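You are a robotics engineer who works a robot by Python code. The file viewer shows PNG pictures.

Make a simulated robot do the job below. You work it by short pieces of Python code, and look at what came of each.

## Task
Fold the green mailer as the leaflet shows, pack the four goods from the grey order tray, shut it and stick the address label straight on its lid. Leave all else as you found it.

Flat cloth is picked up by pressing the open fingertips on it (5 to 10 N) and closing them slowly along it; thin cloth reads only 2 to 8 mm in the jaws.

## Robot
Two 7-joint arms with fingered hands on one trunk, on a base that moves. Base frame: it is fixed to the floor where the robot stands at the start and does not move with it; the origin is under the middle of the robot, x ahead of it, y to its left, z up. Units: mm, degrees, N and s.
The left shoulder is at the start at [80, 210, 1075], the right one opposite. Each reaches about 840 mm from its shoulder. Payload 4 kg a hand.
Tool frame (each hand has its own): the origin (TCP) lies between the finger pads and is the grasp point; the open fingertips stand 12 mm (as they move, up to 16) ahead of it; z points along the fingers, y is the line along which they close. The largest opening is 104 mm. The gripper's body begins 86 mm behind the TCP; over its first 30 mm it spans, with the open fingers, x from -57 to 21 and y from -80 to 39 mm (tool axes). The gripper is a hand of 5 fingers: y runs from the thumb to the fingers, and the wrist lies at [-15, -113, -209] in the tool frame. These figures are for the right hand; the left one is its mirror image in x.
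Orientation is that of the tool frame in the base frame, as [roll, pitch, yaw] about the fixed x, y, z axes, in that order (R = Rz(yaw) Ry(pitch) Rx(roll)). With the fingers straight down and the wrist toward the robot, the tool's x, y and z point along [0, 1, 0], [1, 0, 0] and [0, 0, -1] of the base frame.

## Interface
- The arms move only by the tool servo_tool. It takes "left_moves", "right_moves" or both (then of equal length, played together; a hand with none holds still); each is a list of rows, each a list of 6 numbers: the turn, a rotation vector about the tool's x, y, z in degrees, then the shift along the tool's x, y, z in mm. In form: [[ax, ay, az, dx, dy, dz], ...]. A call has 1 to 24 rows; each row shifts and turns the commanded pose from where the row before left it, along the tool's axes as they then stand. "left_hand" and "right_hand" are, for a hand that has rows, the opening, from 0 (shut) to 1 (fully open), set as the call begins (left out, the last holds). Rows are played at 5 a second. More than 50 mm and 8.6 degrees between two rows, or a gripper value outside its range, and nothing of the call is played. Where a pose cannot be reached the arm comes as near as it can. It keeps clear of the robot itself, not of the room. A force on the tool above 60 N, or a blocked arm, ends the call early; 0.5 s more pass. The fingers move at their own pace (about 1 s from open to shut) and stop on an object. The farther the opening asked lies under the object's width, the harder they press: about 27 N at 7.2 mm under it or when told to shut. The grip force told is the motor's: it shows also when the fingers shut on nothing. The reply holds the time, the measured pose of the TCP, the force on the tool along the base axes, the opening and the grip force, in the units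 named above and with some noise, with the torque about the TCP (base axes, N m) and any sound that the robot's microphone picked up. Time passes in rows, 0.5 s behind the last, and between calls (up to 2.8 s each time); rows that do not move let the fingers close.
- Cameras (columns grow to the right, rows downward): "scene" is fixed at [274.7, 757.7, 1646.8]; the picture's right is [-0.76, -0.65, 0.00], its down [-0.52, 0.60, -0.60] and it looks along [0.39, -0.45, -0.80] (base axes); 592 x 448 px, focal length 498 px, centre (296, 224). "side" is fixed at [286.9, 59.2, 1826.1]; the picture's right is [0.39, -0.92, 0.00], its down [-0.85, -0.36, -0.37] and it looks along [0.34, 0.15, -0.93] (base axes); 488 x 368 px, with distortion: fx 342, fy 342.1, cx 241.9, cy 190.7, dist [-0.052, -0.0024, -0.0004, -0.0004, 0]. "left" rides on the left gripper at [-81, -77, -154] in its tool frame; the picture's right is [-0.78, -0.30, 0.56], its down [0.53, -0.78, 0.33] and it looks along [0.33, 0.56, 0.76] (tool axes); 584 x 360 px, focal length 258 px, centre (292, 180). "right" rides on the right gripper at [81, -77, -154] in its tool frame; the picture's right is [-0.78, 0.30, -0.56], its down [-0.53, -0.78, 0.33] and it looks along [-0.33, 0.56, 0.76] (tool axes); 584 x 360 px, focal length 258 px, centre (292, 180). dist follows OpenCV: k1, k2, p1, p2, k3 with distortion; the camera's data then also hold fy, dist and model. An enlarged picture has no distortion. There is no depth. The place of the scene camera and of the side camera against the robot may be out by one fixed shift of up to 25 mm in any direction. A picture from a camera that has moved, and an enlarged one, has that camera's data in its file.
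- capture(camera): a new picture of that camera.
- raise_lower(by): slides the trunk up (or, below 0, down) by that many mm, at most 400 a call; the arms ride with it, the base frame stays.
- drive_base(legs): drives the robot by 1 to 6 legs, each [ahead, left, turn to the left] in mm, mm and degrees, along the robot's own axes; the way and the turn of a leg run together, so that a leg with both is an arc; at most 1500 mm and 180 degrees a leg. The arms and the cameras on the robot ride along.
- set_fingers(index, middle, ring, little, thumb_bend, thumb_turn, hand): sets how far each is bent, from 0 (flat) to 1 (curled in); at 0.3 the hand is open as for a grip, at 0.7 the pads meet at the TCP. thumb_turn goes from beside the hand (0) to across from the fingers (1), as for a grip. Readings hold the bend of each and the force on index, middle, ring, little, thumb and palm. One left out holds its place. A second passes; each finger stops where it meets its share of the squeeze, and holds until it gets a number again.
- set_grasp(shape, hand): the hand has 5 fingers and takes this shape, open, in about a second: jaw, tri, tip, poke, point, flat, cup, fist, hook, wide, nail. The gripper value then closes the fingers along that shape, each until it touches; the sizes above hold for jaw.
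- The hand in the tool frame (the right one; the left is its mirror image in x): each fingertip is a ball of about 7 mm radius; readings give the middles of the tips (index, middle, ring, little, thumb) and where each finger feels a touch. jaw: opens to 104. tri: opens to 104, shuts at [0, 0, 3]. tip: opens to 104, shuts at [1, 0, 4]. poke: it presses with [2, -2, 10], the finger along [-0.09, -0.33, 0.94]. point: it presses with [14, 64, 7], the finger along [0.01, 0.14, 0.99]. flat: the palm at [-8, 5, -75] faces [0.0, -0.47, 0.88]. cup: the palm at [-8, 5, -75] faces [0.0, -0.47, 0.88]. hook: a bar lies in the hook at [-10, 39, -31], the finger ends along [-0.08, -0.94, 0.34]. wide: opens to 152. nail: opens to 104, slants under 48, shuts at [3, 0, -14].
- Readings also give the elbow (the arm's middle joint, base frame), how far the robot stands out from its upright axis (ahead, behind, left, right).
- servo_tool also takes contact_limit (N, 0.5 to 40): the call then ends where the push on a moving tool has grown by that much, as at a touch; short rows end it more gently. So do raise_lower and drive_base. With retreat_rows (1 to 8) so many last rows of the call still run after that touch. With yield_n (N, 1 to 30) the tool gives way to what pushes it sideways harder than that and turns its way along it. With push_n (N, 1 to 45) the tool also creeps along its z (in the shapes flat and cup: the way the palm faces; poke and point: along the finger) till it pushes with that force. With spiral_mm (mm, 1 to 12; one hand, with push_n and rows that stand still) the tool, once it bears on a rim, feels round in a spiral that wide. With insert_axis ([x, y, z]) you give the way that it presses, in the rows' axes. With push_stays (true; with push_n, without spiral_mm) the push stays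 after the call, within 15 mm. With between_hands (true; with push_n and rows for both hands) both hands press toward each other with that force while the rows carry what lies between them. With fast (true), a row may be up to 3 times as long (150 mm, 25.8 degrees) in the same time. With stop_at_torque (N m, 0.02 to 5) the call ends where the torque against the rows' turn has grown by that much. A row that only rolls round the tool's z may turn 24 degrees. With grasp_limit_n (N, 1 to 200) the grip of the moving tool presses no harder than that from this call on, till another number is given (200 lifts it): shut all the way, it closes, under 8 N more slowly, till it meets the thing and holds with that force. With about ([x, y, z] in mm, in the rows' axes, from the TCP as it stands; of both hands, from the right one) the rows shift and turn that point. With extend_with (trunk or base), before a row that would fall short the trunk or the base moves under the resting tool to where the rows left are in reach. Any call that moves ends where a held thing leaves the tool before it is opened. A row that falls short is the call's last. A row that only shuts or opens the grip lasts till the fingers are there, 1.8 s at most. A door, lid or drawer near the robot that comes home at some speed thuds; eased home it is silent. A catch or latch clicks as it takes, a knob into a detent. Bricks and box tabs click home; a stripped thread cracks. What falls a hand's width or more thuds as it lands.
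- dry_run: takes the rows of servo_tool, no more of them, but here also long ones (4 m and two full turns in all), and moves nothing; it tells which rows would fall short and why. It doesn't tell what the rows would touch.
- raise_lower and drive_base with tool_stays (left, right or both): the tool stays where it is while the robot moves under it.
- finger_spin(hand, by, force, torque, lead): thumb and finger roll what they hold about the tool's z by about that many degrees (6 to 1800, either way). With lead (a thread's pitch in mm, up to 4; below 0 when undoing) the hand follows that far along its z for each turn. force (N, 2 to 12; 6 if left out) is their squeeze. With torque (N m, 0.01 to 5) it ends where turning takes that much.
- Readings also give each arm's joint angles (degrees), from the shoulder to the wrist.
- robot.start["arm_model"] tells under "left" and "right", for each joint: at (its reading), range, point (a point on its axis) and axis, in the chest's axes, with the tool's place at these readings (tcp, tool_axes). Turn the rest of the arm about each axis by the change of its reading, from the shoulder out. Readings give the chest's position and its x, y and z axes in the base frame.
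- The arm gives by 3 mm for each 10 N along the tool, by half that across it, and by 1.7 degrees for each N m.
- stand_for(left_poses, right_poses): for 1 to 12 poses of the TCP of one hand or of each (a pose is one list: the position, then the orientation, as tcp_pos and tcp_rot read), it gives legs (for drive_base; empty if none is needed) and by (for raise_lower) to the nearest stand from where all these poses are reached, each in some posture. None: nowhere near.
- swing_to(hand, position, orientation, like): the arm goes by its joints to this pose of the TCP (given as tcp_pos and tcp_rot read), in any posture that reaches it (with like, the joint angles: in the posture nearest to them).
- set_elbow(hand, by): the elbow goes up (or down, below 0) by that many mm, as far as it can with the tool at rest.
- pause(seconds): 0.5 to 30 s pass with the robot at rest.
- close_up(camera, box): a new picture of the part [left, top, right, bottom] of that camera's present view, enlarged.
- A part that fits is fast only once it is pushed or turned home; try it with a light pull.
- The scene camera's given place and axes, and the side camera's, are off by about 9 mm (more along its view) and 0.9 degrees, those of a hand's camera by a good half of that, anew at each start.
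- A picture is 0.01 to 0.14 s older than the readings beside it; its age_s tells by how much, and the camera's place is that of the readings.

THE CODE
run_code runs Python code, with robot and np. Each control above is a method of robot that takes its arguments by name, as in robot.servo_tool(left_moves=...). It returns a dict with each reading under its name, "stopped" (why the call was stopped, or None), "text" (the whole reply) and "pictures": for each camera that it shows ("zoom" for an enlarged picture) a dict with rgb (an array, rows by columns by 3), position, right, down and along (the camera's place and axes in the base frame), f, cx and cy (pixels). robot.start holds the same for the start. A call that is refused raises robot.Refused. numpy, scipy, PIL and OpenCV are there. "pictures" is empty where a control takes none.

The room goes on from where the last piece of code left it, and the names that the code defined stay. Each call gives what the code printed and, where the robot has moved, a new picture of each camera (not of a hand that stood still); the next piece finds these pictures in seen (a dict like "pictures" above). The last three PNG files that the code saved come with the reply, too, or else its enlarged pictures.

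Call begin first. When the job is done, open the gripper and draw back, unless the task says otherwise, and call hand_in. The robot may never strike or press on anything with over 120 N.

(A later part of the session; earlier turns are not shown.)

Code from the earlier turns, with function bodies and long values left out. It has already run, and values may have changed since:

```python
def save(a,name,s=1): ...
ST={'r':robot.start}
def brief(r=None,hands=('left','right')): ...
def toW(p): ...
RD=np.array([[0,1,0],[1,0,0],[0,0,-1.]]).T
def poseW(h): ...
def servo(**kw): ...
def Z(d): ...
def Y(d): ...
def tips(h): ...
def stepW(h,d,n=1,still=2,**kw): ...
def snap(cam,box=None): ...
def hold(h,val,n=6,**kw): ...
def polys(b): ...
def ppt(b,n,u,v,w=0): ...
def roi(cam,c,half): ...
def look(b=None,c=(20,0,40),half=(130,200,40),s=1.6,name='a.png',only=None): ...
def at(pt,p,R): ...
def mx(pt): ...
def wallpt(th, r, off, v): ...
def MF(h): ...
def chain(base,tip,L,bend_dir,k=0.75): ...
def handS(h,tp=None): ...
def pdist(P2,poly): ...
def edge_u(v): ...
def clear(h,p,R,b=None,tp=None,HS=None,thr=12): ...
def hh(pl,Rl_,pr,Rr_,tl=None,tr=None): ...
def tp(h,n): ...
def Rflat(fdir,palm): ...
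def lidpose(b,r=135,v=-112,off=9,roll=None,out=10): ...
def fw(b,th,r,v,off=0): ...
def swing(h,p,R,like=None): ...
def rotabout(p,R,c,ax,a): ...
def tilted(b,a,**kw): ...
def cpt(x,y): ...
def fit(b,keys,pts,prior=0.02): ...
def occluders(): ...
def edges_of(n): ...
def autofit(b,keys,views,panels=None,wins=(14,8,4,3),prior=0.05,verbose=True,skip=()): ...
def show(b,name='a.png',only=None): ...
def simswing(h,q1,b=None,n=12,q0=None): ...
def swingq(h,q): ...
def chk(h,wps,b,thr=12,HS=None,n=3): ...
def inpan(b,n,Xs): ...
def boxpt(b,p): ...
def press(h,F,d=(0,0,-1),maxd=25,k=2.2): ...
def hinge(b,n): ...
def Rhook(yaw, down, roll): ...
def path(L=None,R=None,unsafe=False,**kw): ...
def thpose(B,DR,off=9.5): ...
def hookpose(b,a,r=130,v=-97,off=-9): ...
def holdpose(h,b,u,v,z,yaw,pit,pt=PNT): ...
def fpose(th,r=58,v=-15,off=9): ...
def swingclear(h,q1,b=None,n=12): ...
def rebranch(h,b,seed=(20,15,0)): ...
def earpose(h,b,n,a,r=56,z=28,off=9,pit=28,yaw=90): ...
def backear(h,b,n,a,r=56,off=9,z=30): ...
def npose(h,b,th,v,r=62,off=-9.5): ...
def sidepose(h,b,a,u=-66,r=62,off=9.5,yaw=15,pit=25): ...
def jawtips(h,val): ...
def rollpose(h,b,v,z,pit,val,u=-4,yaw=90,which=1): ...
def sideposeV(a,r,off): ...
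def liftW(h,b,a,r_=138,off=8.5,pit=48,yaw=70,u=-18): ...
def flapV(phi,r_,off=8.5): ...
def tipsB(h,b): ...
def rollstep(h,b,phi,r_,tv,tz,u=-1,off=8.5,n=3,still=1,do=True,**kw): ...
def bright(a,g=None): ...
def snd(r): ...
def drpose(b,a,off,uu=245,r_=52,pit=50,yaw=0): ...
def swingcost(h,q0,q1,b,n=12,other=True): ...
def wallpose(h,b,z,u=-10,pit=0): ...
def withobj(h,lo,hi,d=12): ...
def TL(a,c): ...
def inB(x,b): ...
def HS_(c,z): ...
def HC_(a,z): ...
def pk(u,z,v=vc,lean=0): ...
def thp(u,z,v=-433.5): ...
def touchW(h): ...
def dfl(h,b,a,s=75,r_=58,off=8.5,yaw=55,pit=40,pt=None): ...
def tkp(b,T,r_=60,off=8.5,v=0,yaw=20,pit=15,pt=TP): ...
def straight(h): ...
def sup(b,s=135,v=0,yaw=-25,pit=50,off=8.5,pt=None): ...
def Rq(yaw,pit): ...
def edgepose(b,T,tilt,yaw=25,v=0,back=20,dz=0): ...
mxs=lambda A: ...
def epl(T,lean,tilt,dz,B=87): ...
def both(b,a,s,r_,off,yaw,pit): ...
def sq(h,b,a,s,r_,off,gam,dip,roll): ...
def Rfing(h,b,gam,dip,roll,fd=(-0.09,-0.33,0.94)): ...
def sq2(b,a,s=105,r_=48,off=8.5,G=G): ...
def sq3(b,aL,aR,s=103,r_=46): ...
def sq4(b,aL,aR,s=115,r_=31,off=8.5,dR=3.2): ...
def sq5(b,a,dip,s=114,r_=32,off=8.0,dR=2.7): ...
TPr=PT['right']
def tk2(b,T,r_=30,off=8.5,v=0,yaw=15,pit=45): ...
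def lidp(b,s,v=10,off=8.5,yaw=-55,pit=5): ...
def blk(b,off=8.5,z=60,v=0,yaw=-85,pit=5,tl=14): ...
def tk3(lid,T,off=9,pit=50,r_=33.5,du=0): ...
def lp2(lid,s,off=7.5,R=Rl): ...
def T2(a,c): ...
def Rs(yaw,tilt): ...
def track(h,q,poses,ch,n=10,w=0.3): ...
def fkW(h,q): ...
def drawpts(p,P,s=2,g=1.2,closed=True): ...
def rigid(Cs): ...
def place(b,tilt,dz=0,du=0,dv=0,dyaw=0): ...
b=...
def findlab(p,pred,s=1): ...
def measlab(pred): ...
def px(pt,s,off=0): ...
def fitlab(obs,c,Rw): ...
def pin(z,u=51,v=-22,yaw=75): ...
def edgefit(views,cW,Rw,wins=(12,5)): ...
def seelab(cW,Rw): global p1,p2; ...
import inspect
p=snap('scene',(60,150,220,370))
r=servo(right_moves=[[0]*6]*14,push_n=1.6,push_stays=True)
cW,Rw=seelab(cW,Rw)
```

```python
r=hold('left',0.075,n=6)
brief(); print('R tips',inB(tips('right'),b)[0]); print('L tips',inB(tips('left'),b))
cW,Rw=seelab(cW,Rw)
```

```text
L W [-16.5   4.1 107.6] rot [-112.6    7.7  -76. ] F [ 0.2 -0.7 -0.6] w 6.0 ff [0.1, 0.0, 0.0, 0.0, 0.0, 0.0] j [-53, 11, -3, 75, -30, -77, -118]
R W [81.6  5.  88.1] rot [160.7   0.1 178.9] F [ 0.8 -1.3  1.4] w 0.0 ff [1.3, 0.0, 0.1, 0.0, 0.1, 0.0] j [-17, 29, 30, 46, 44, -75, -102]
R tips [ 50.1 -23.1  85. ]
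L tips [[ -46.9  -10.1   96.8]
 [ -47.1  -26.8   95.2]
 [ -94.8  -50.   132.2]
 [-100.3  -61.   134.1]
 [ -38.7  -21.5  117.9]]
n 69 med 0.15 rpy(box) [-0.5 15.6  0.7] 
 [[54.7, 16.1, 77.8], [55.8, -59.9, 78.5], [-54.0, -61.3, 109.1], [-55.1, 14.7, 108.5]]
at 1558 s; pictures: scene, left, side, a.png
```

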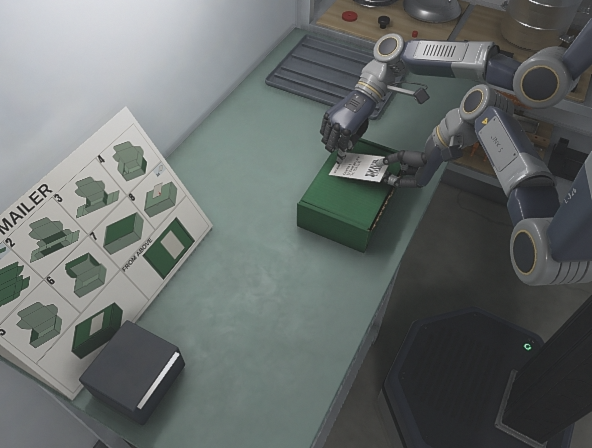

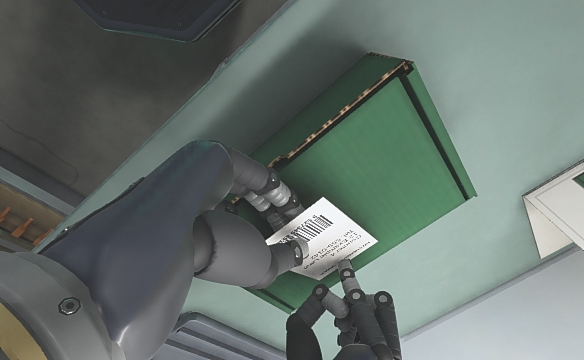

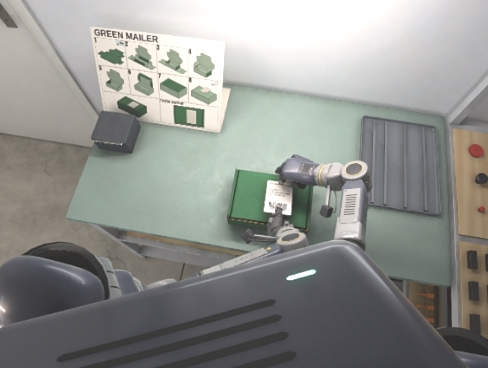

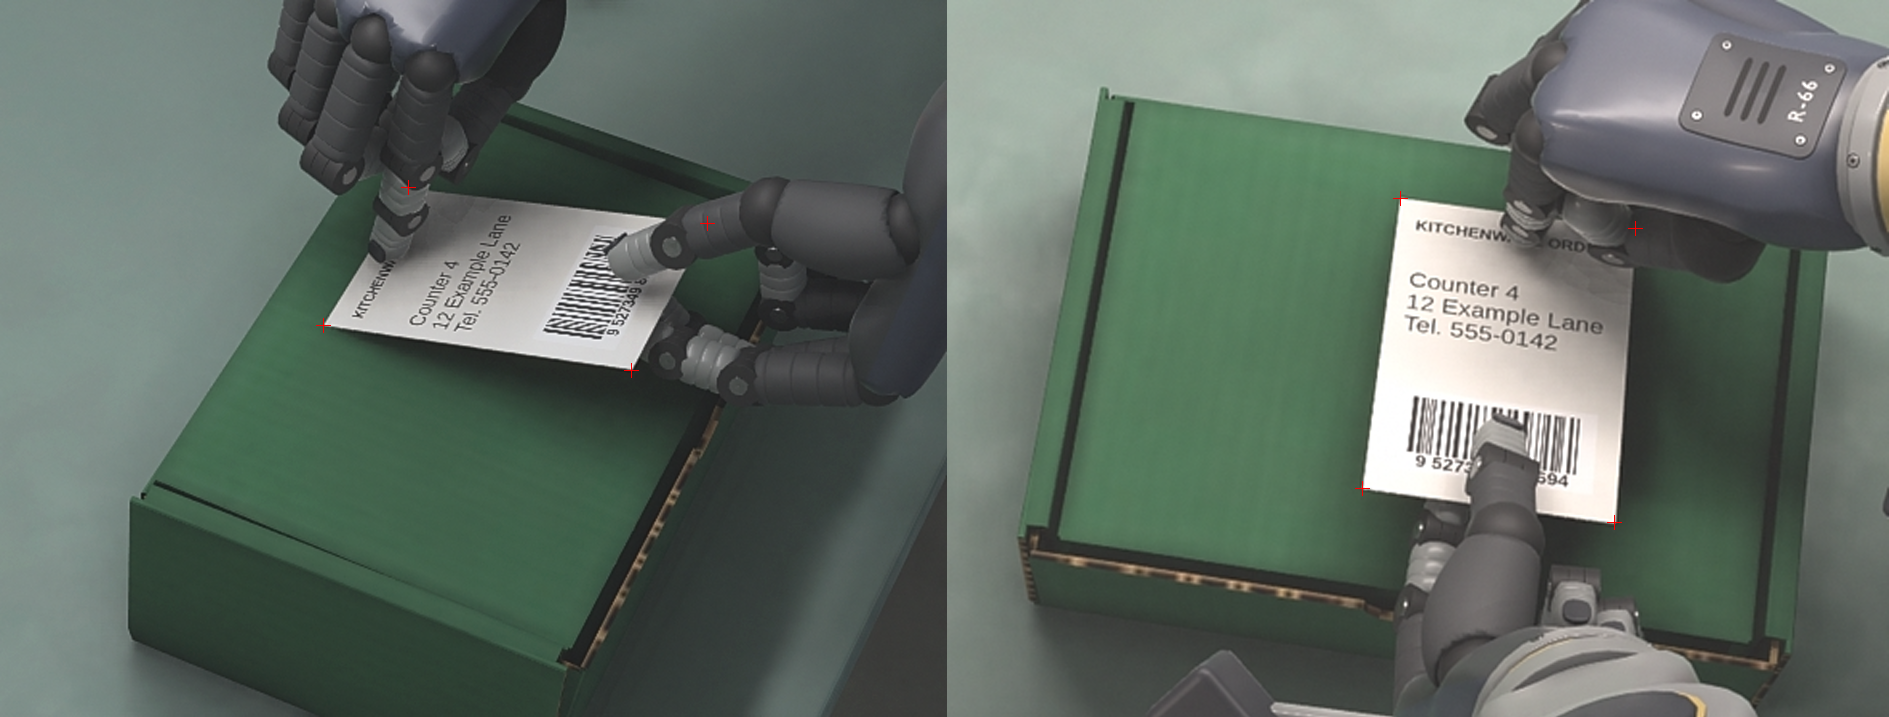

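```python
pL,RL=poseW('left'); eu=Z(b['yaw'])@np.array([1.,0,0])
for d,dz in [(0,0),(8,0),(16,0),(24,0),(32,0),(16,-3),(24,-5),(32,-8)]:
    print(d,dz,clear('left',pL-eu*d+[0,0,dz],RL,b,thr=20))
```

```text
0 0 {'F': (-1.4, 'mid2'), 'lid': (2.6, 'mid2'), 'T': (2.6, 'mid2')}
8 0 {'F': (-0.3, 'mid2'), 'lid': (3.8, 'mid2'), 'T': (3.8, 'mid2')}
16 0 {'F': (0.9, 'mid2'), 'lid': (6.2, 'mid2'), 'T': (6.2, 'mid2')}
24 0 {'F': (3.6, 'mid2'), 'lid': (10.6, 'mid3'), 'T': (10.6, 'mid3')}
32 0 {'F': (8.1, 'mid3'), 'lid': (14.6, 'mid3'), 'T': (14.6, 'mid3')}
16 -3 {'F': (-2.1, 'mid2'), 'lid': (3.8, 'mid2'), 'T': (3.8, 'mid2')}
24 -5 {'F': (-0.3, 'mid3'), 'lid': (6.2, 'mid3'), 'T': (6.2, 'mid3')}
32 -8 {'F': (0.8, 'mid3'), 'lid': (7.4, 'mid3'), 'T': (7.4, 'mid3')}
at 1558 s; pictures: none, as the robot has not moved
```

```python
r=stepW('left',-eu*9+np.array([0,0,2.]),n=6,still=2)
brief(); print('R tips',inB(tips('right'),b)[0]); print('L tips',inB(tips('left'),b))
cW,Rw=seelab(cW,Rw)
```

```text
L W [-24.    5.8 110.3] rot [-112.5    7.7  -76. ] F [-0.8  0.5 -0.6] w 6.0 ff [0.2, 0.1, 0.1, 0.1, 0.0, 0.0] j [-54, 10, -4, 77, -30, -78, -117]
R W [82.2  6.2 87.5] rot [160.7   0.1 178.9] F [1.1 0.9 1.9] w 0.0 ff [2.1, 0.2, 0.0, 0.1, 0.0, 0.1] j [-17, 29, 30, 46, 44, -74, -102]
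R tips [ 49.9 -21.8  85.4]
L tips [[ -54.3   -8.    99.5]
 [ -54.5  -24.7   97.9]
 [-102.2  -47.8  134.9]
 [-107.8  -58.9  136.7]
 [ -46.2  -19.4  120.6]]
n 69 med 0.16 rpy(box) [-0.3 15.8  0.2] 
 [[52.4, 15.0, 77.8], [52.7, -61.0, 78.2], [-57.0, -61.4, 109.2], [-57.3, 14.6, 108.8]]
at 1560 s; pictures: scene, left, side, a.png
```

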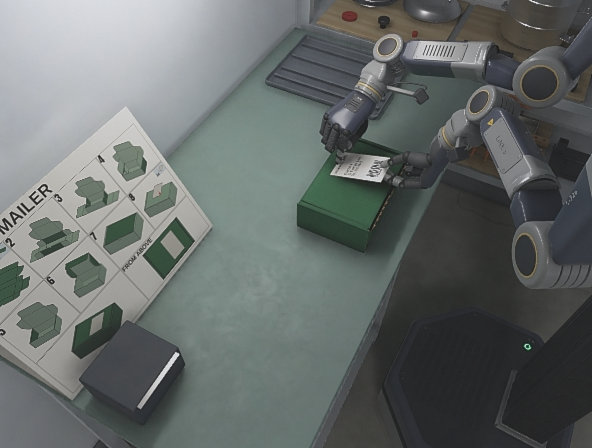

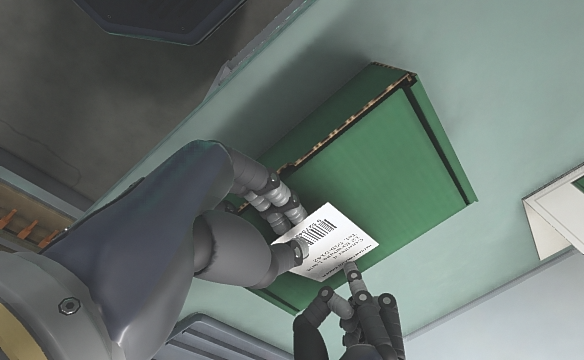

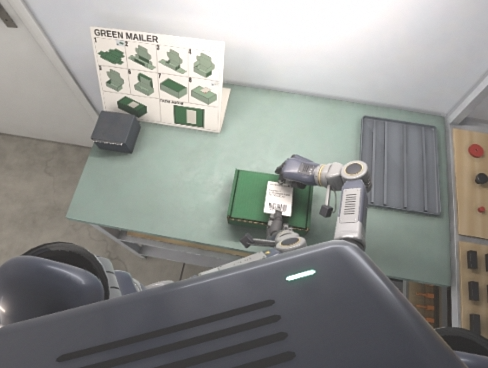

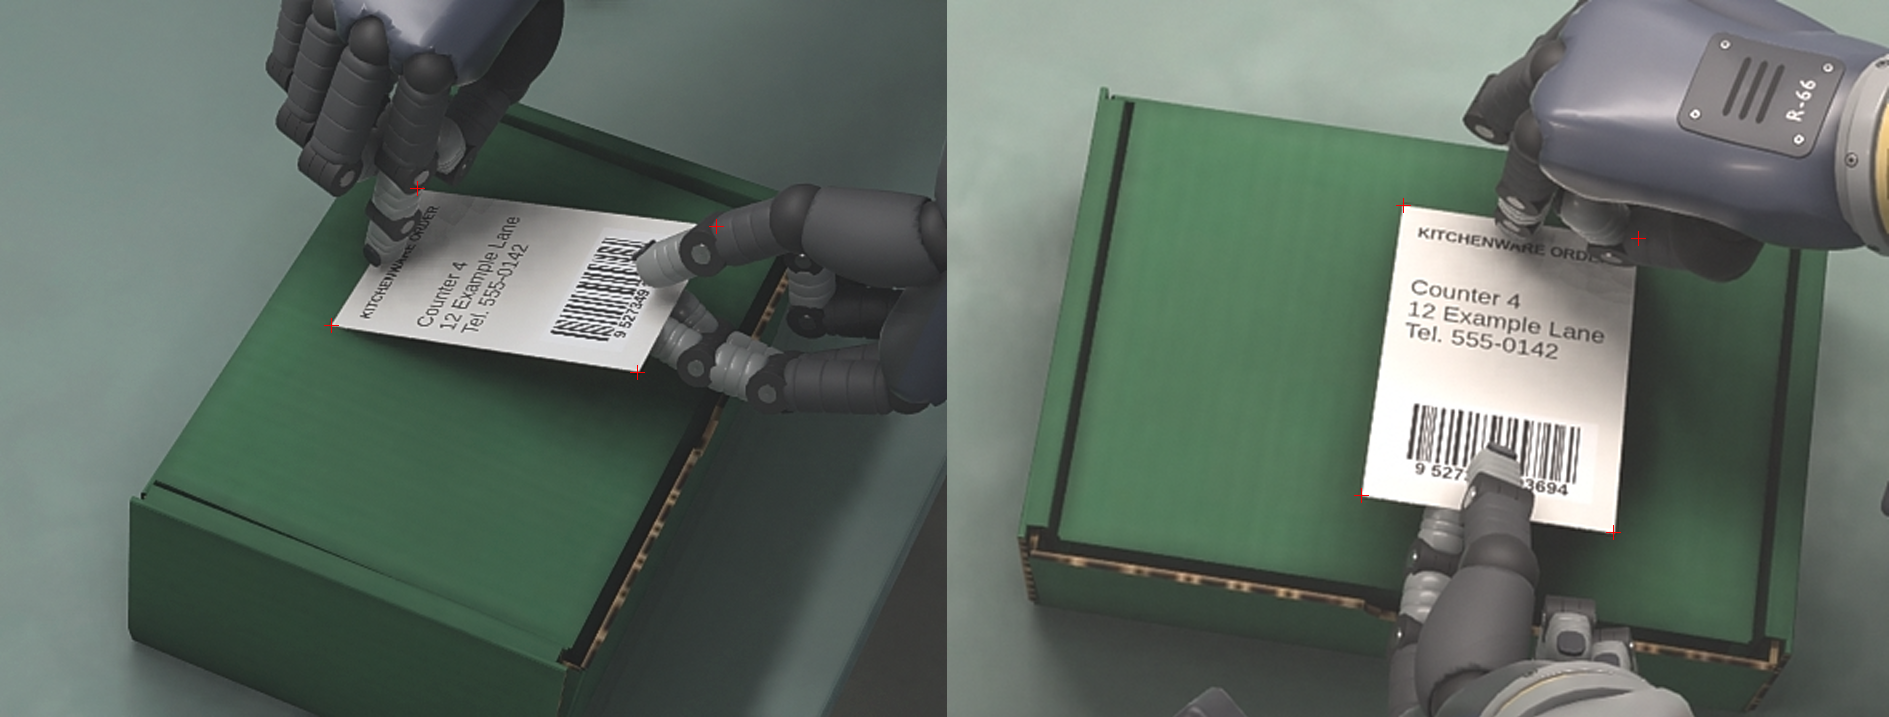

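```python
r=stepW('left',-eu*24+np.array([0,0,-2.]),n=4,still=4)
brief(); print('R tips',inB(tips('right'),b)[0]); print('L tips',inB(tips('left'),b))
cW0,Rw0=cW.copy(),Rw.copy()
cW,Rw=seelab(boxpt(b,(-5,-23,77.0)),Z(b['yaw']+0.2)@Y(-1))
```

```text
L W [-49.2   2.4 107.4] rot [-112.6    7.7  -76. ] F [-0.3  0.2  0.4] w 6.0 ff [0.0, 0.0, 0.0, 0.0, 0.1, 0.1] j [-56, 8, -6, 78, -30, -80, -114]
R W [81.6  5.3 86.3] rot [160.7   0.  178.9] F [-0.7 -0.5  2.4] w 0.0 ff [1.4, 0.0, 0.0, 0.1, 0.1, 0.0] j [-17, 30, 30, 45, 44, -74, -102]
R tips [ 49.  -24.   82.6]
L tips [[ -79.7  -10.2   96.6]
 [ -79.9  -26.9   95. ]
 [-127.5  -50.   132. ]
 [-133.   -61.1  133.9]
 [ -71.5  -21.5  117.7]]
n 167 med 0.17 rpy(box) [-0.2 -1.9  0.5] 
 [[50.3, 13.6, 77.9], [50.9, -62.4, 78.2], [-63.0, -63.3, 74.5], [-63.7, 12.7, 74.2]]
at 1562 s; pictures: scene, left, side, a.png
```

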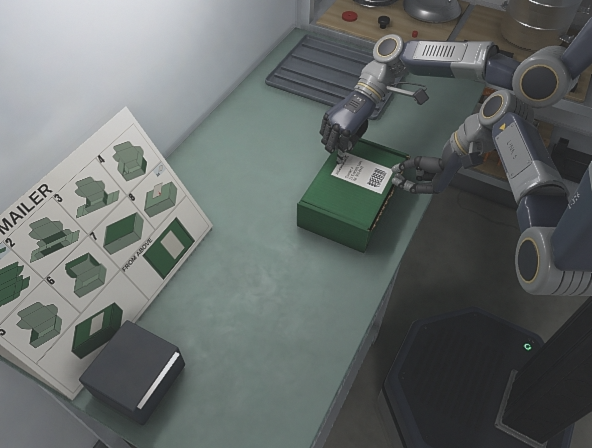

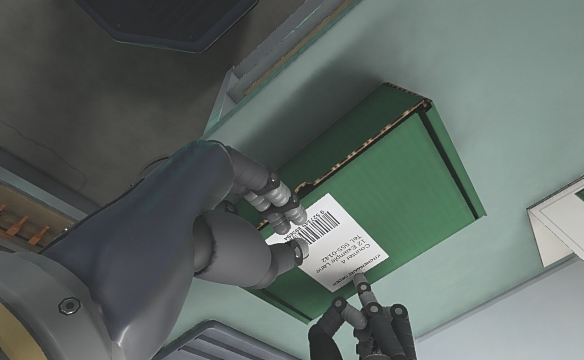

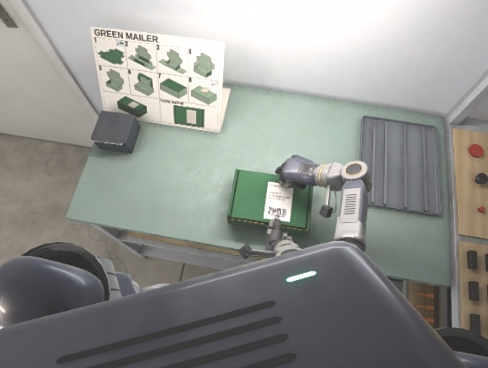

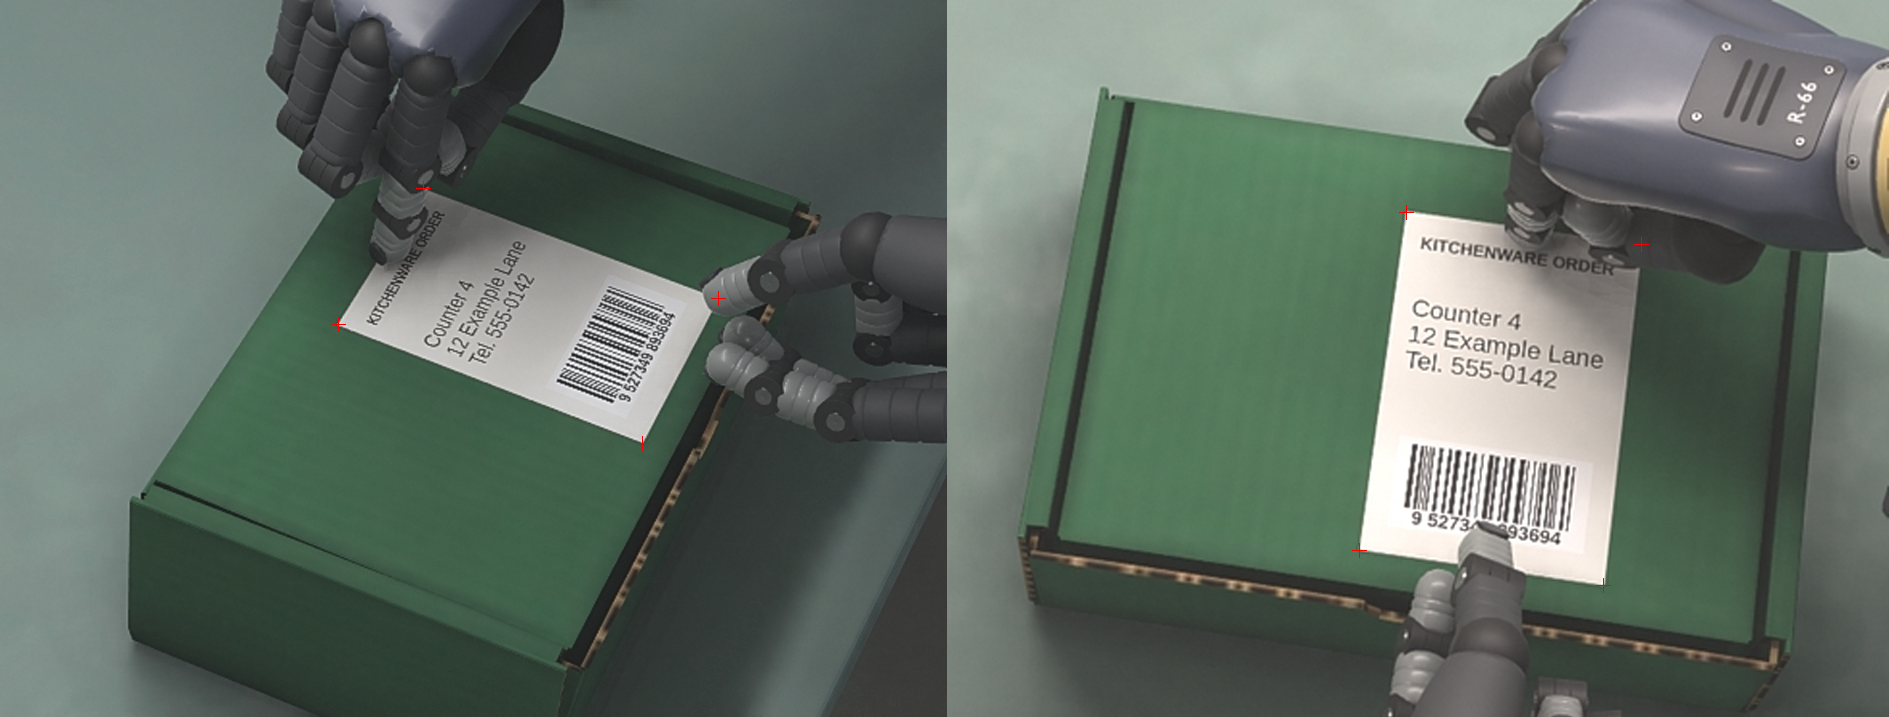

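```python
r=stepW('right',[0,0,25],n=5,still=1)
r=stepW('left',-eu*30+np.array([0,0,25.]),n=5,still=1)
brief(); print('R tips',inB(tips('right'),b)[0]); print('L tips',inB(tips('left'),b))
cW,Rw=seelab(cW,Rw)
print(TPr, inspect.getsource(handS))
```

```text
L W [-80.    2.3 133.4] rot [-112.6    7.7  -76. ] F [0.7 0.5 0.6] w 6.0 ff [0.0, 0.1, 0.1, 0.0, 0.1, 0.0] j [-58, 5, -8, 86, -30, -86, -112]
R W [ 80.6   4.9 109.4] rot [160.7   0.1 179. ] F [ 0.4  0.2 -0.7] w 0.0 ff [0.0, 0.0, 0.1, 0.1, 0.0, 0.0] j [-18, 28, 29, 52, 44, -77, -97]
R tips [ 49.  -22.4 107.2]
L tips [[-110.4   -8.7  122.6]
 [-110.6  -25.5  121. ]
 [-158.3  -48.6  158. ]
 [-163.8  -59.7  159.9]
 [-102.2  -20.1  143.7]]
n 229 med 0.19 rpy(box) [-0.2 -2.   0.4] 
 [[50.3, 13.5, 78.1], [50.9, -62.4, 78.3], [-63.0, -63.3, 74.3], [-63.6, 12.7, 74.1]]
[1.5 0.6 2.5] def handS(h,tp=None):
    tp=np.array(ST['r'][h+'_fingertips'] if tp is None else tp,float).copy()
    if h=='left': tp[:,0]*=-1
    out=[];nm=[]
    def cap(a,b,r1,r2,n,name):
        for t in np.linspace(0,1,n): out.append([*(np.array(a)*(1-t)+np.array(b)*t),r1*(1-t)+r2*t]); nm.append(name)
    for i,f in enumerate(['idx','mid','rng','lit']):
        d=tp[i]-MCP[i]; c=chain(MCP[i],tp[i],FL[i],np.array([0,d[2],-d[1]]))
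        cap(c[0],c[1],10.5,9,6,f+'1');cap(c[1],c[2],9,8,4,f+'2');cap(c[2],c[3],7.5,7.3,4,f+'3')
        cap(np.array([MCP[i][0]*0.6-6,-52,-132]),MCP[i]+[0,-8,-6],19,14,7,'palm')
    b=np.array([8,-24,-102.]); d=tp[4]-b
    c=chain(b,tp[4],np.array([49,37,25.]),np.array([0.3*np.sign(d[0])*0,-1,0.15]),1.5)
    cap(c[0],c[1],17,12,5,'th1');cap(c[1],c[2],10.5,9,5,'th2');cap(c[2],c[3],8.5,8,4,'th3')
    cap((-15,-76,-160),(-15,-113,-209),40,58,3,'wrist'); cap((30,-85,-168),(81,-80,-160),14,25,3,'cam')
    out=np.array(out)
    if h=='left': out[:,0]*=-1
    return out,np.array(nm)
at 1565 s; pictures: scene, right, left, side, a.png
```

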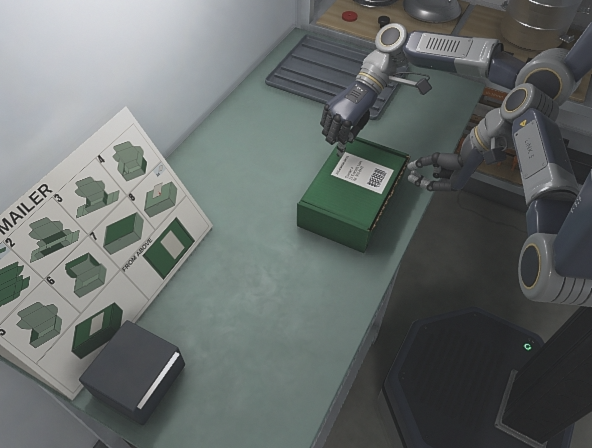

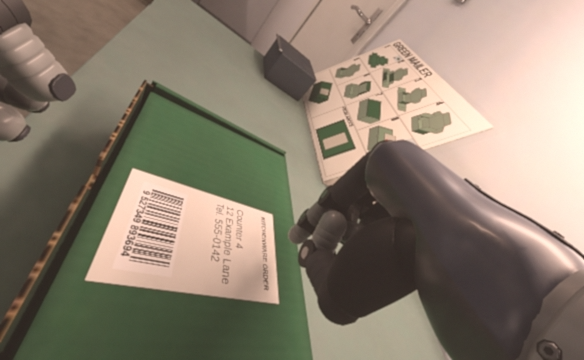

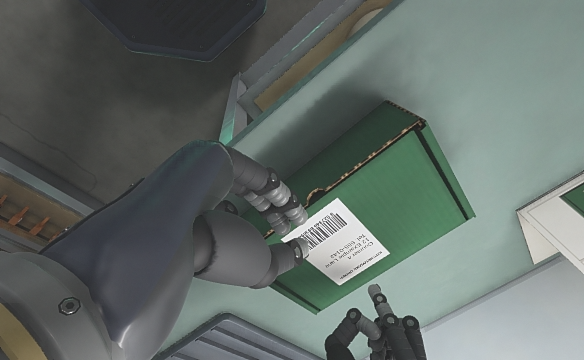

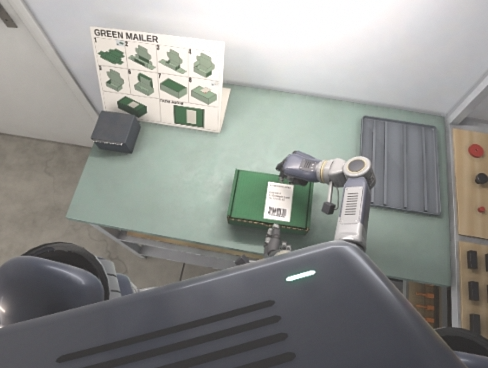

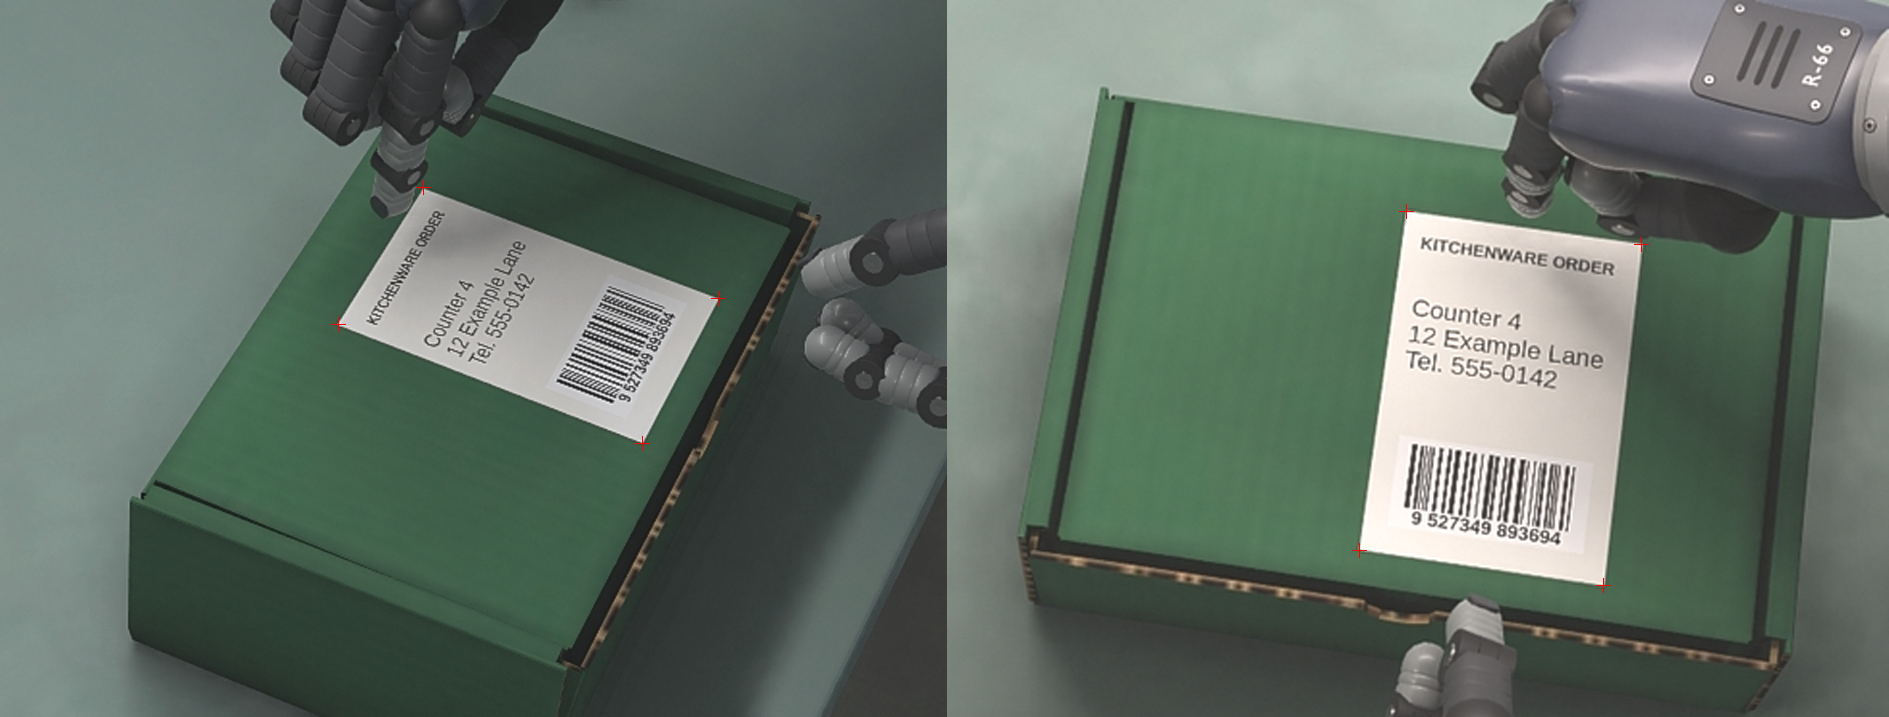

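```python
def pin2(z,u,v,yaw=75,t=40): return at(TPr,boxpt(b,(u,v,z)),Z(b['yaw']+yaw)@Y(-t)@RD)
wp=[pin2(105,-6.4,-24.8),pin2(87,-6.4,-24.8)]
ok=chk('right',wp,b,thr=25)
r=stepW('left',-eu*25+np.array([0,40,30.]),n=5,still=1); brief()
```

```text
right every row is in reach | {'lid': (3.4, 'idx3', [25.0, -0.0, 89.0]), 'PR': (19.3, 'th1', [25.0, -0.0, 89.0]), 'IR': (19.3, 'th1', [25.0, -0.0, 89.0]), 'DR': (18.0, 'th1', [25.0, -0.0, 89.0]), 'eFR': (23.4, 'th1', [25.0, -0.0, 89.0]), 'SR': (23.6, 'th1', [25.0, -0.0, 89.0])}
(pl, Rl_, pr, Rr_, tl=None, tr=None)
L W [-103.2   40.   163.2] rot [-112.5    7.6  -76.1] F [-1.   0.1 -0.9] w 6.0 ff [0.0, 0.1, 0.0, 0.1, 0.1, 0.1] j [-58, -3, -8, 99, -32, -91, -115]
R W [ 80.5   5.1 109.5] rot [160.8   0.1 179. ] F [-0.1 -0.6  0.4] w 0.0 ff [0.1, 0.1, 0.0, 0.0, 0.0, 0.0] j [-18, 28, 29, 52, 44, -77, -98]
at 1566 s; pictures: scene, left, side
```

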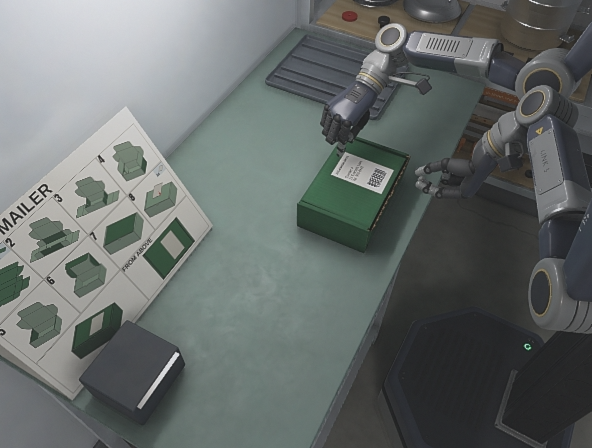

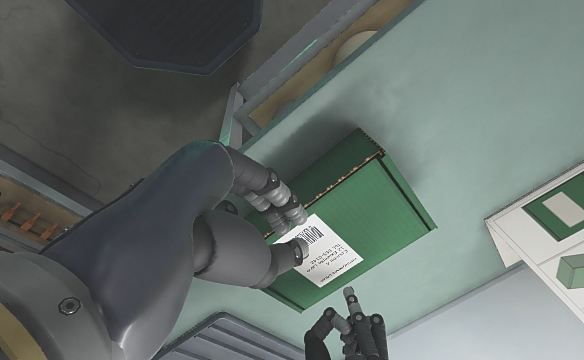

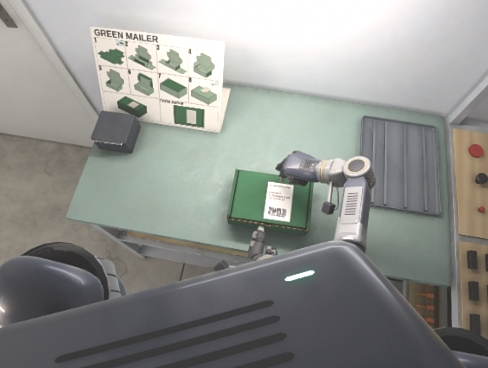

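```python
print(hh(*poseW('left'),*wp[1]))
r=path(R=[pin2(105,-6.4,-24.8,t=38)],step=12,ast=4)
r=path(R=[pin2(85,-6.4,-24.8,t=38)],step=4)
r=servo(right_moves=[[0]*6]*4)
brief(); print('R tips',inB(tips('right'),b)[0], ST['r']['right_elbow'], toW(np.array(ST['r']['right_elbow'])))
cW,Rw=seelab(cW,Rw)
```

```text
(np.float64(102.9), 'th3', 'idx1')
L W [-103.5   39.   162.3] rot [-112.6    7.7  -75.9] F [-0.5  0.2 -0.3] w 6.0 ff [0.0, 0.0, 0.1, 0.0, 0.0, 0.0] j [-58, -3, -8, 99, -32, -91, -115]
R W [23.7  0.  84.2] rot [141.9  -0.3 178.8] F [-0.1 -0.9 -0.2] w 0.0 ff [0.1, 0.1, 0.0, 0.0, 0.0, 0.0] j [-16, 20, 36, 45, 63, -84, -117]
R tips [ -7.9 -23.9  82.9] [370.1, -109.3, 1086.1] [-273.4 -153.5  304.8]
n 185 med 0.2 rpy(box) [ 0.  -2.1  0.5] 
 [[50.3, 13.7, 78.3], [51.0, -62.2, 78.3], [-63.0, -63.3, 74.1], [-63.6, 12.7, 74.1]]
at 1570 s; pictures: scene, right, side, a.png
```

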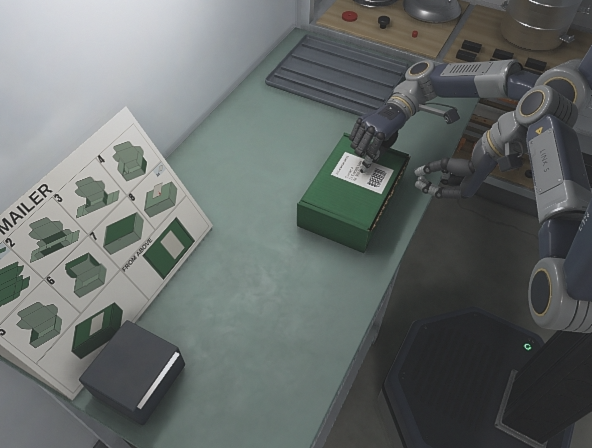

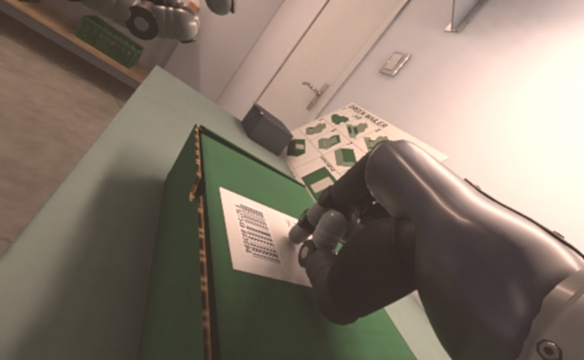

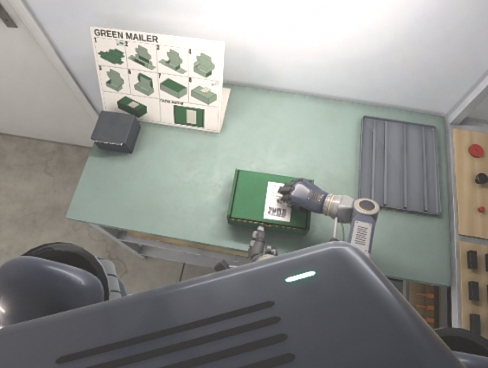

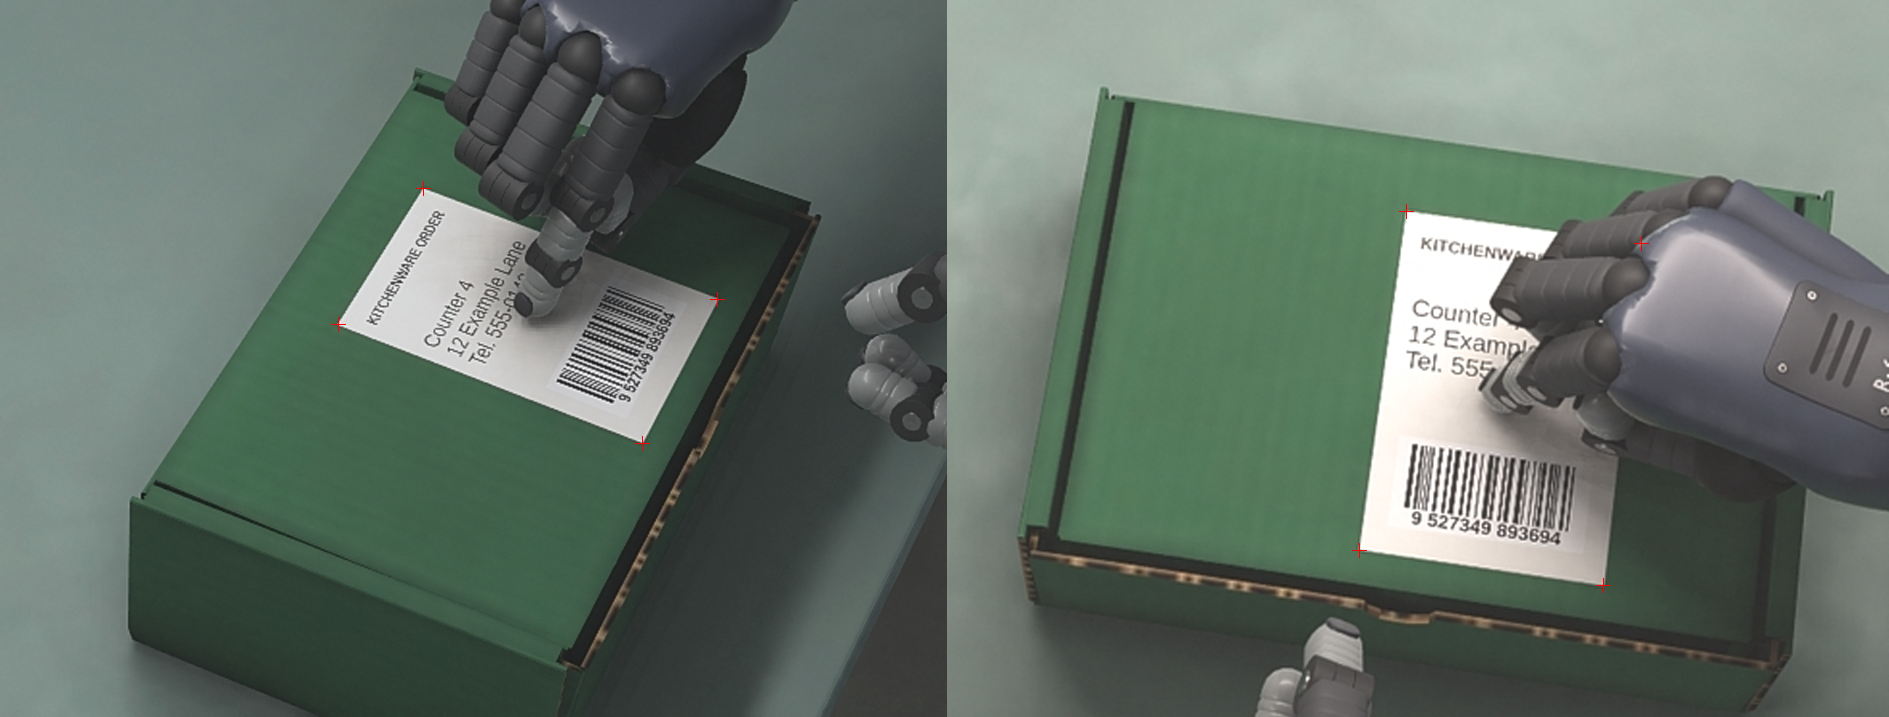

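```python
pR,RR=poseW('right'); d=Z(b['yaw'])@np.array([4.0,1.2,0.15]); dl=(RR.T@d/8).tolist()
r=servo(right_moves=[[0]*6]*9+[[0,0,0,*dl]]*8+[[0]*6]*2,push_n=1)
brief(hands=['right']); print('R tips',inB(tips('right'),b)[0], MF('right'), ST['r']['right_touch'])
cW,Rw=seelab(cW,Rw)
```

```text
R W [29.7  3.3 82.6] rot [141.8  -0.2 178.8] F [-0.1  0.5  0.4] w 0.0 ff [0.9, 0.1, 0.1, 0.0, 0.0, 0.0] j [-15, 21, 36, 43, 63, -83, -118]
R tips [ -1.7 -20.9  81.3] [-0.2  0.4  0.7] [[2.5, -2.4, 7.2], None, None, None, None]
n 176 med 0.2 rpy(box) [-0.  -2.1  0.5] 
 [[50.3, 13.7, 78.3], [50.9, -62.3, 78.3], [-63.0, -63.3, 74.1], [-63.6, 12.7, 74.1]]
at 1574 s; pictures: scene, right, side, a.png
```

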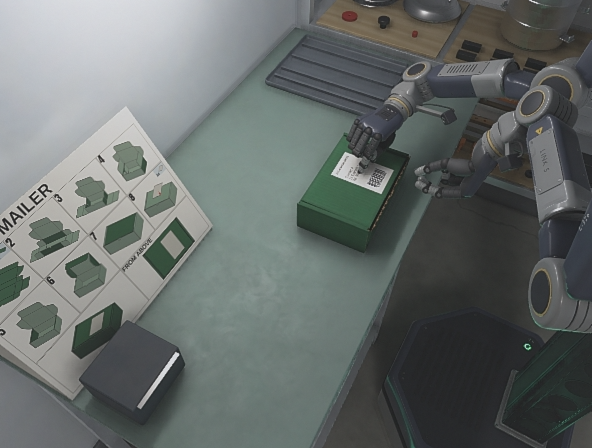

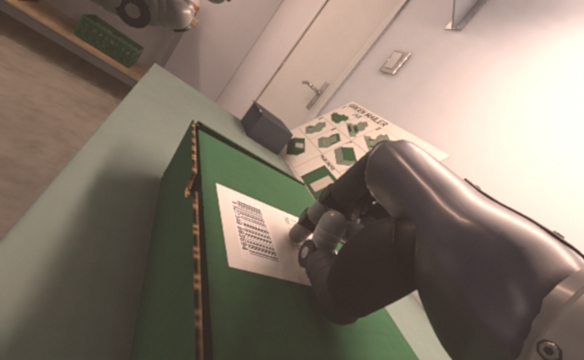

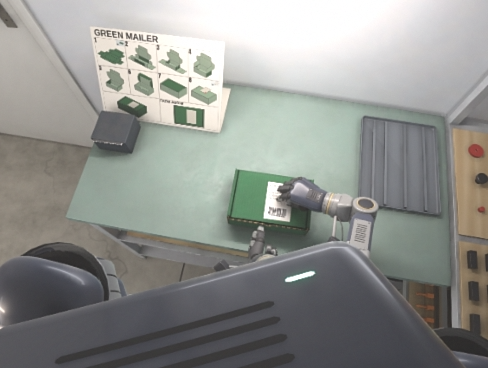

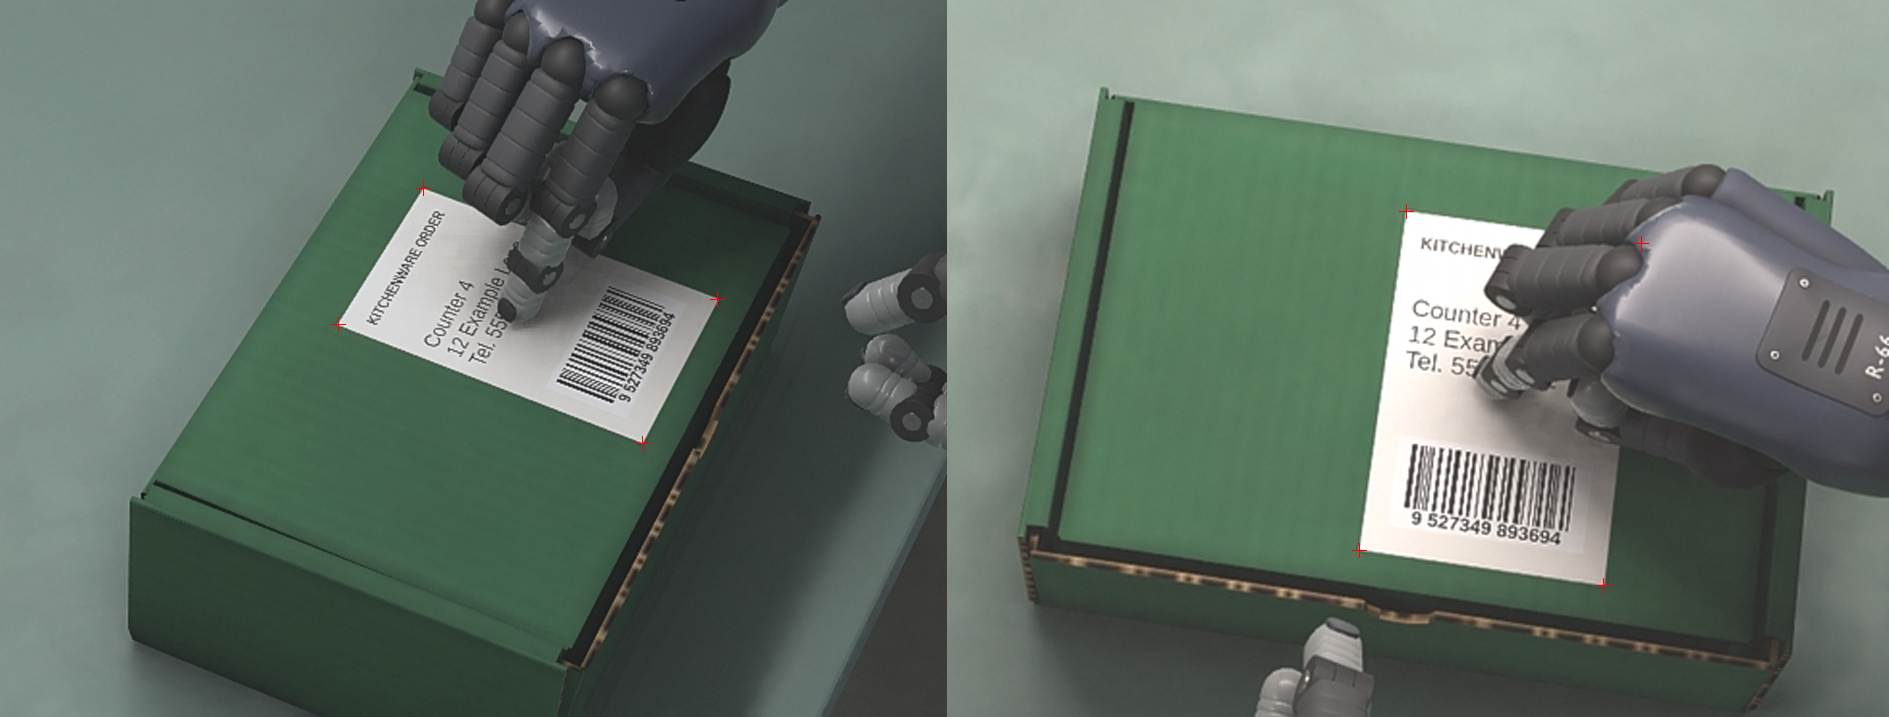

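```python
r=stepW('right',[0,0,12],n=3,still=0)
zl=lambda u: 76.2+(u+6.4)*0.036   # label surface
def dab(u,v,F=8,n=12):
    path(R=[pin(zl(u)+17,u,v)],step=12,ast=4)
    path(R=[pin(zl(u)+8.5,u,v)],step=4)
    r=servo(right_moves=[[0]*6]*n,push_n=F)
    t=inB(tips('right'),b)[0]; print((u,v),'tip',t,'dz',round(t[2]-zl(u),1),'F',MF('right'),'ff',r['right_finger forces'][0],r['stopped'],[ (k,r[k]) for k in r if 'sound' in k or 'heard' in k])
    stepW('right',[0,0,14],n=4,still=0)
    return r
r=dab(-6.4,-24.8,8,15)
print(r['text'][:400])
cW,Rw=seelab(cW,Rw)
```

```text
(-6.4, -24.8) tip [ -6.4 -25.3  80.3] dz 4.1 F [-1.7 -0.7  6.9] ff 7.3 None []
t: 1581.0
left_tcp_pos: [500.6, 111.6, 943.7]
left_tcp_rot: [-112.5, 7.7, -75.9]
left_wrist_force: [0.0, 0.1, 0.0]
left_mean force: [-0.06, -0.15, 0.15]
left_torque: [0.01, -0.01, -0.01]
left_gripper_width: 6.0
left_finger_force: 0.1
left_shape: tri
left_bend: [0.67, 0.66, 0.95, 0.96, 0.68, 1.0]
left_finger forces: [0.0, 0.0, 0.0, 0.1, 0.1, 0.0]
left_fingertips: [[-9.3, 11.2, 4.6], [7.5, 10.8, 4.1
n 175 med 0.19 rpy(box) [-0.  -2.2  0.5] 
 [[50.4, 13.7, 78.3], [51.1, -62.3, 78.3], [-62.9, -63.3, 74.0], [-63.5, 12.7, 74.0]]
at 1582 s; pictures: scene, right, side, a.png
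```

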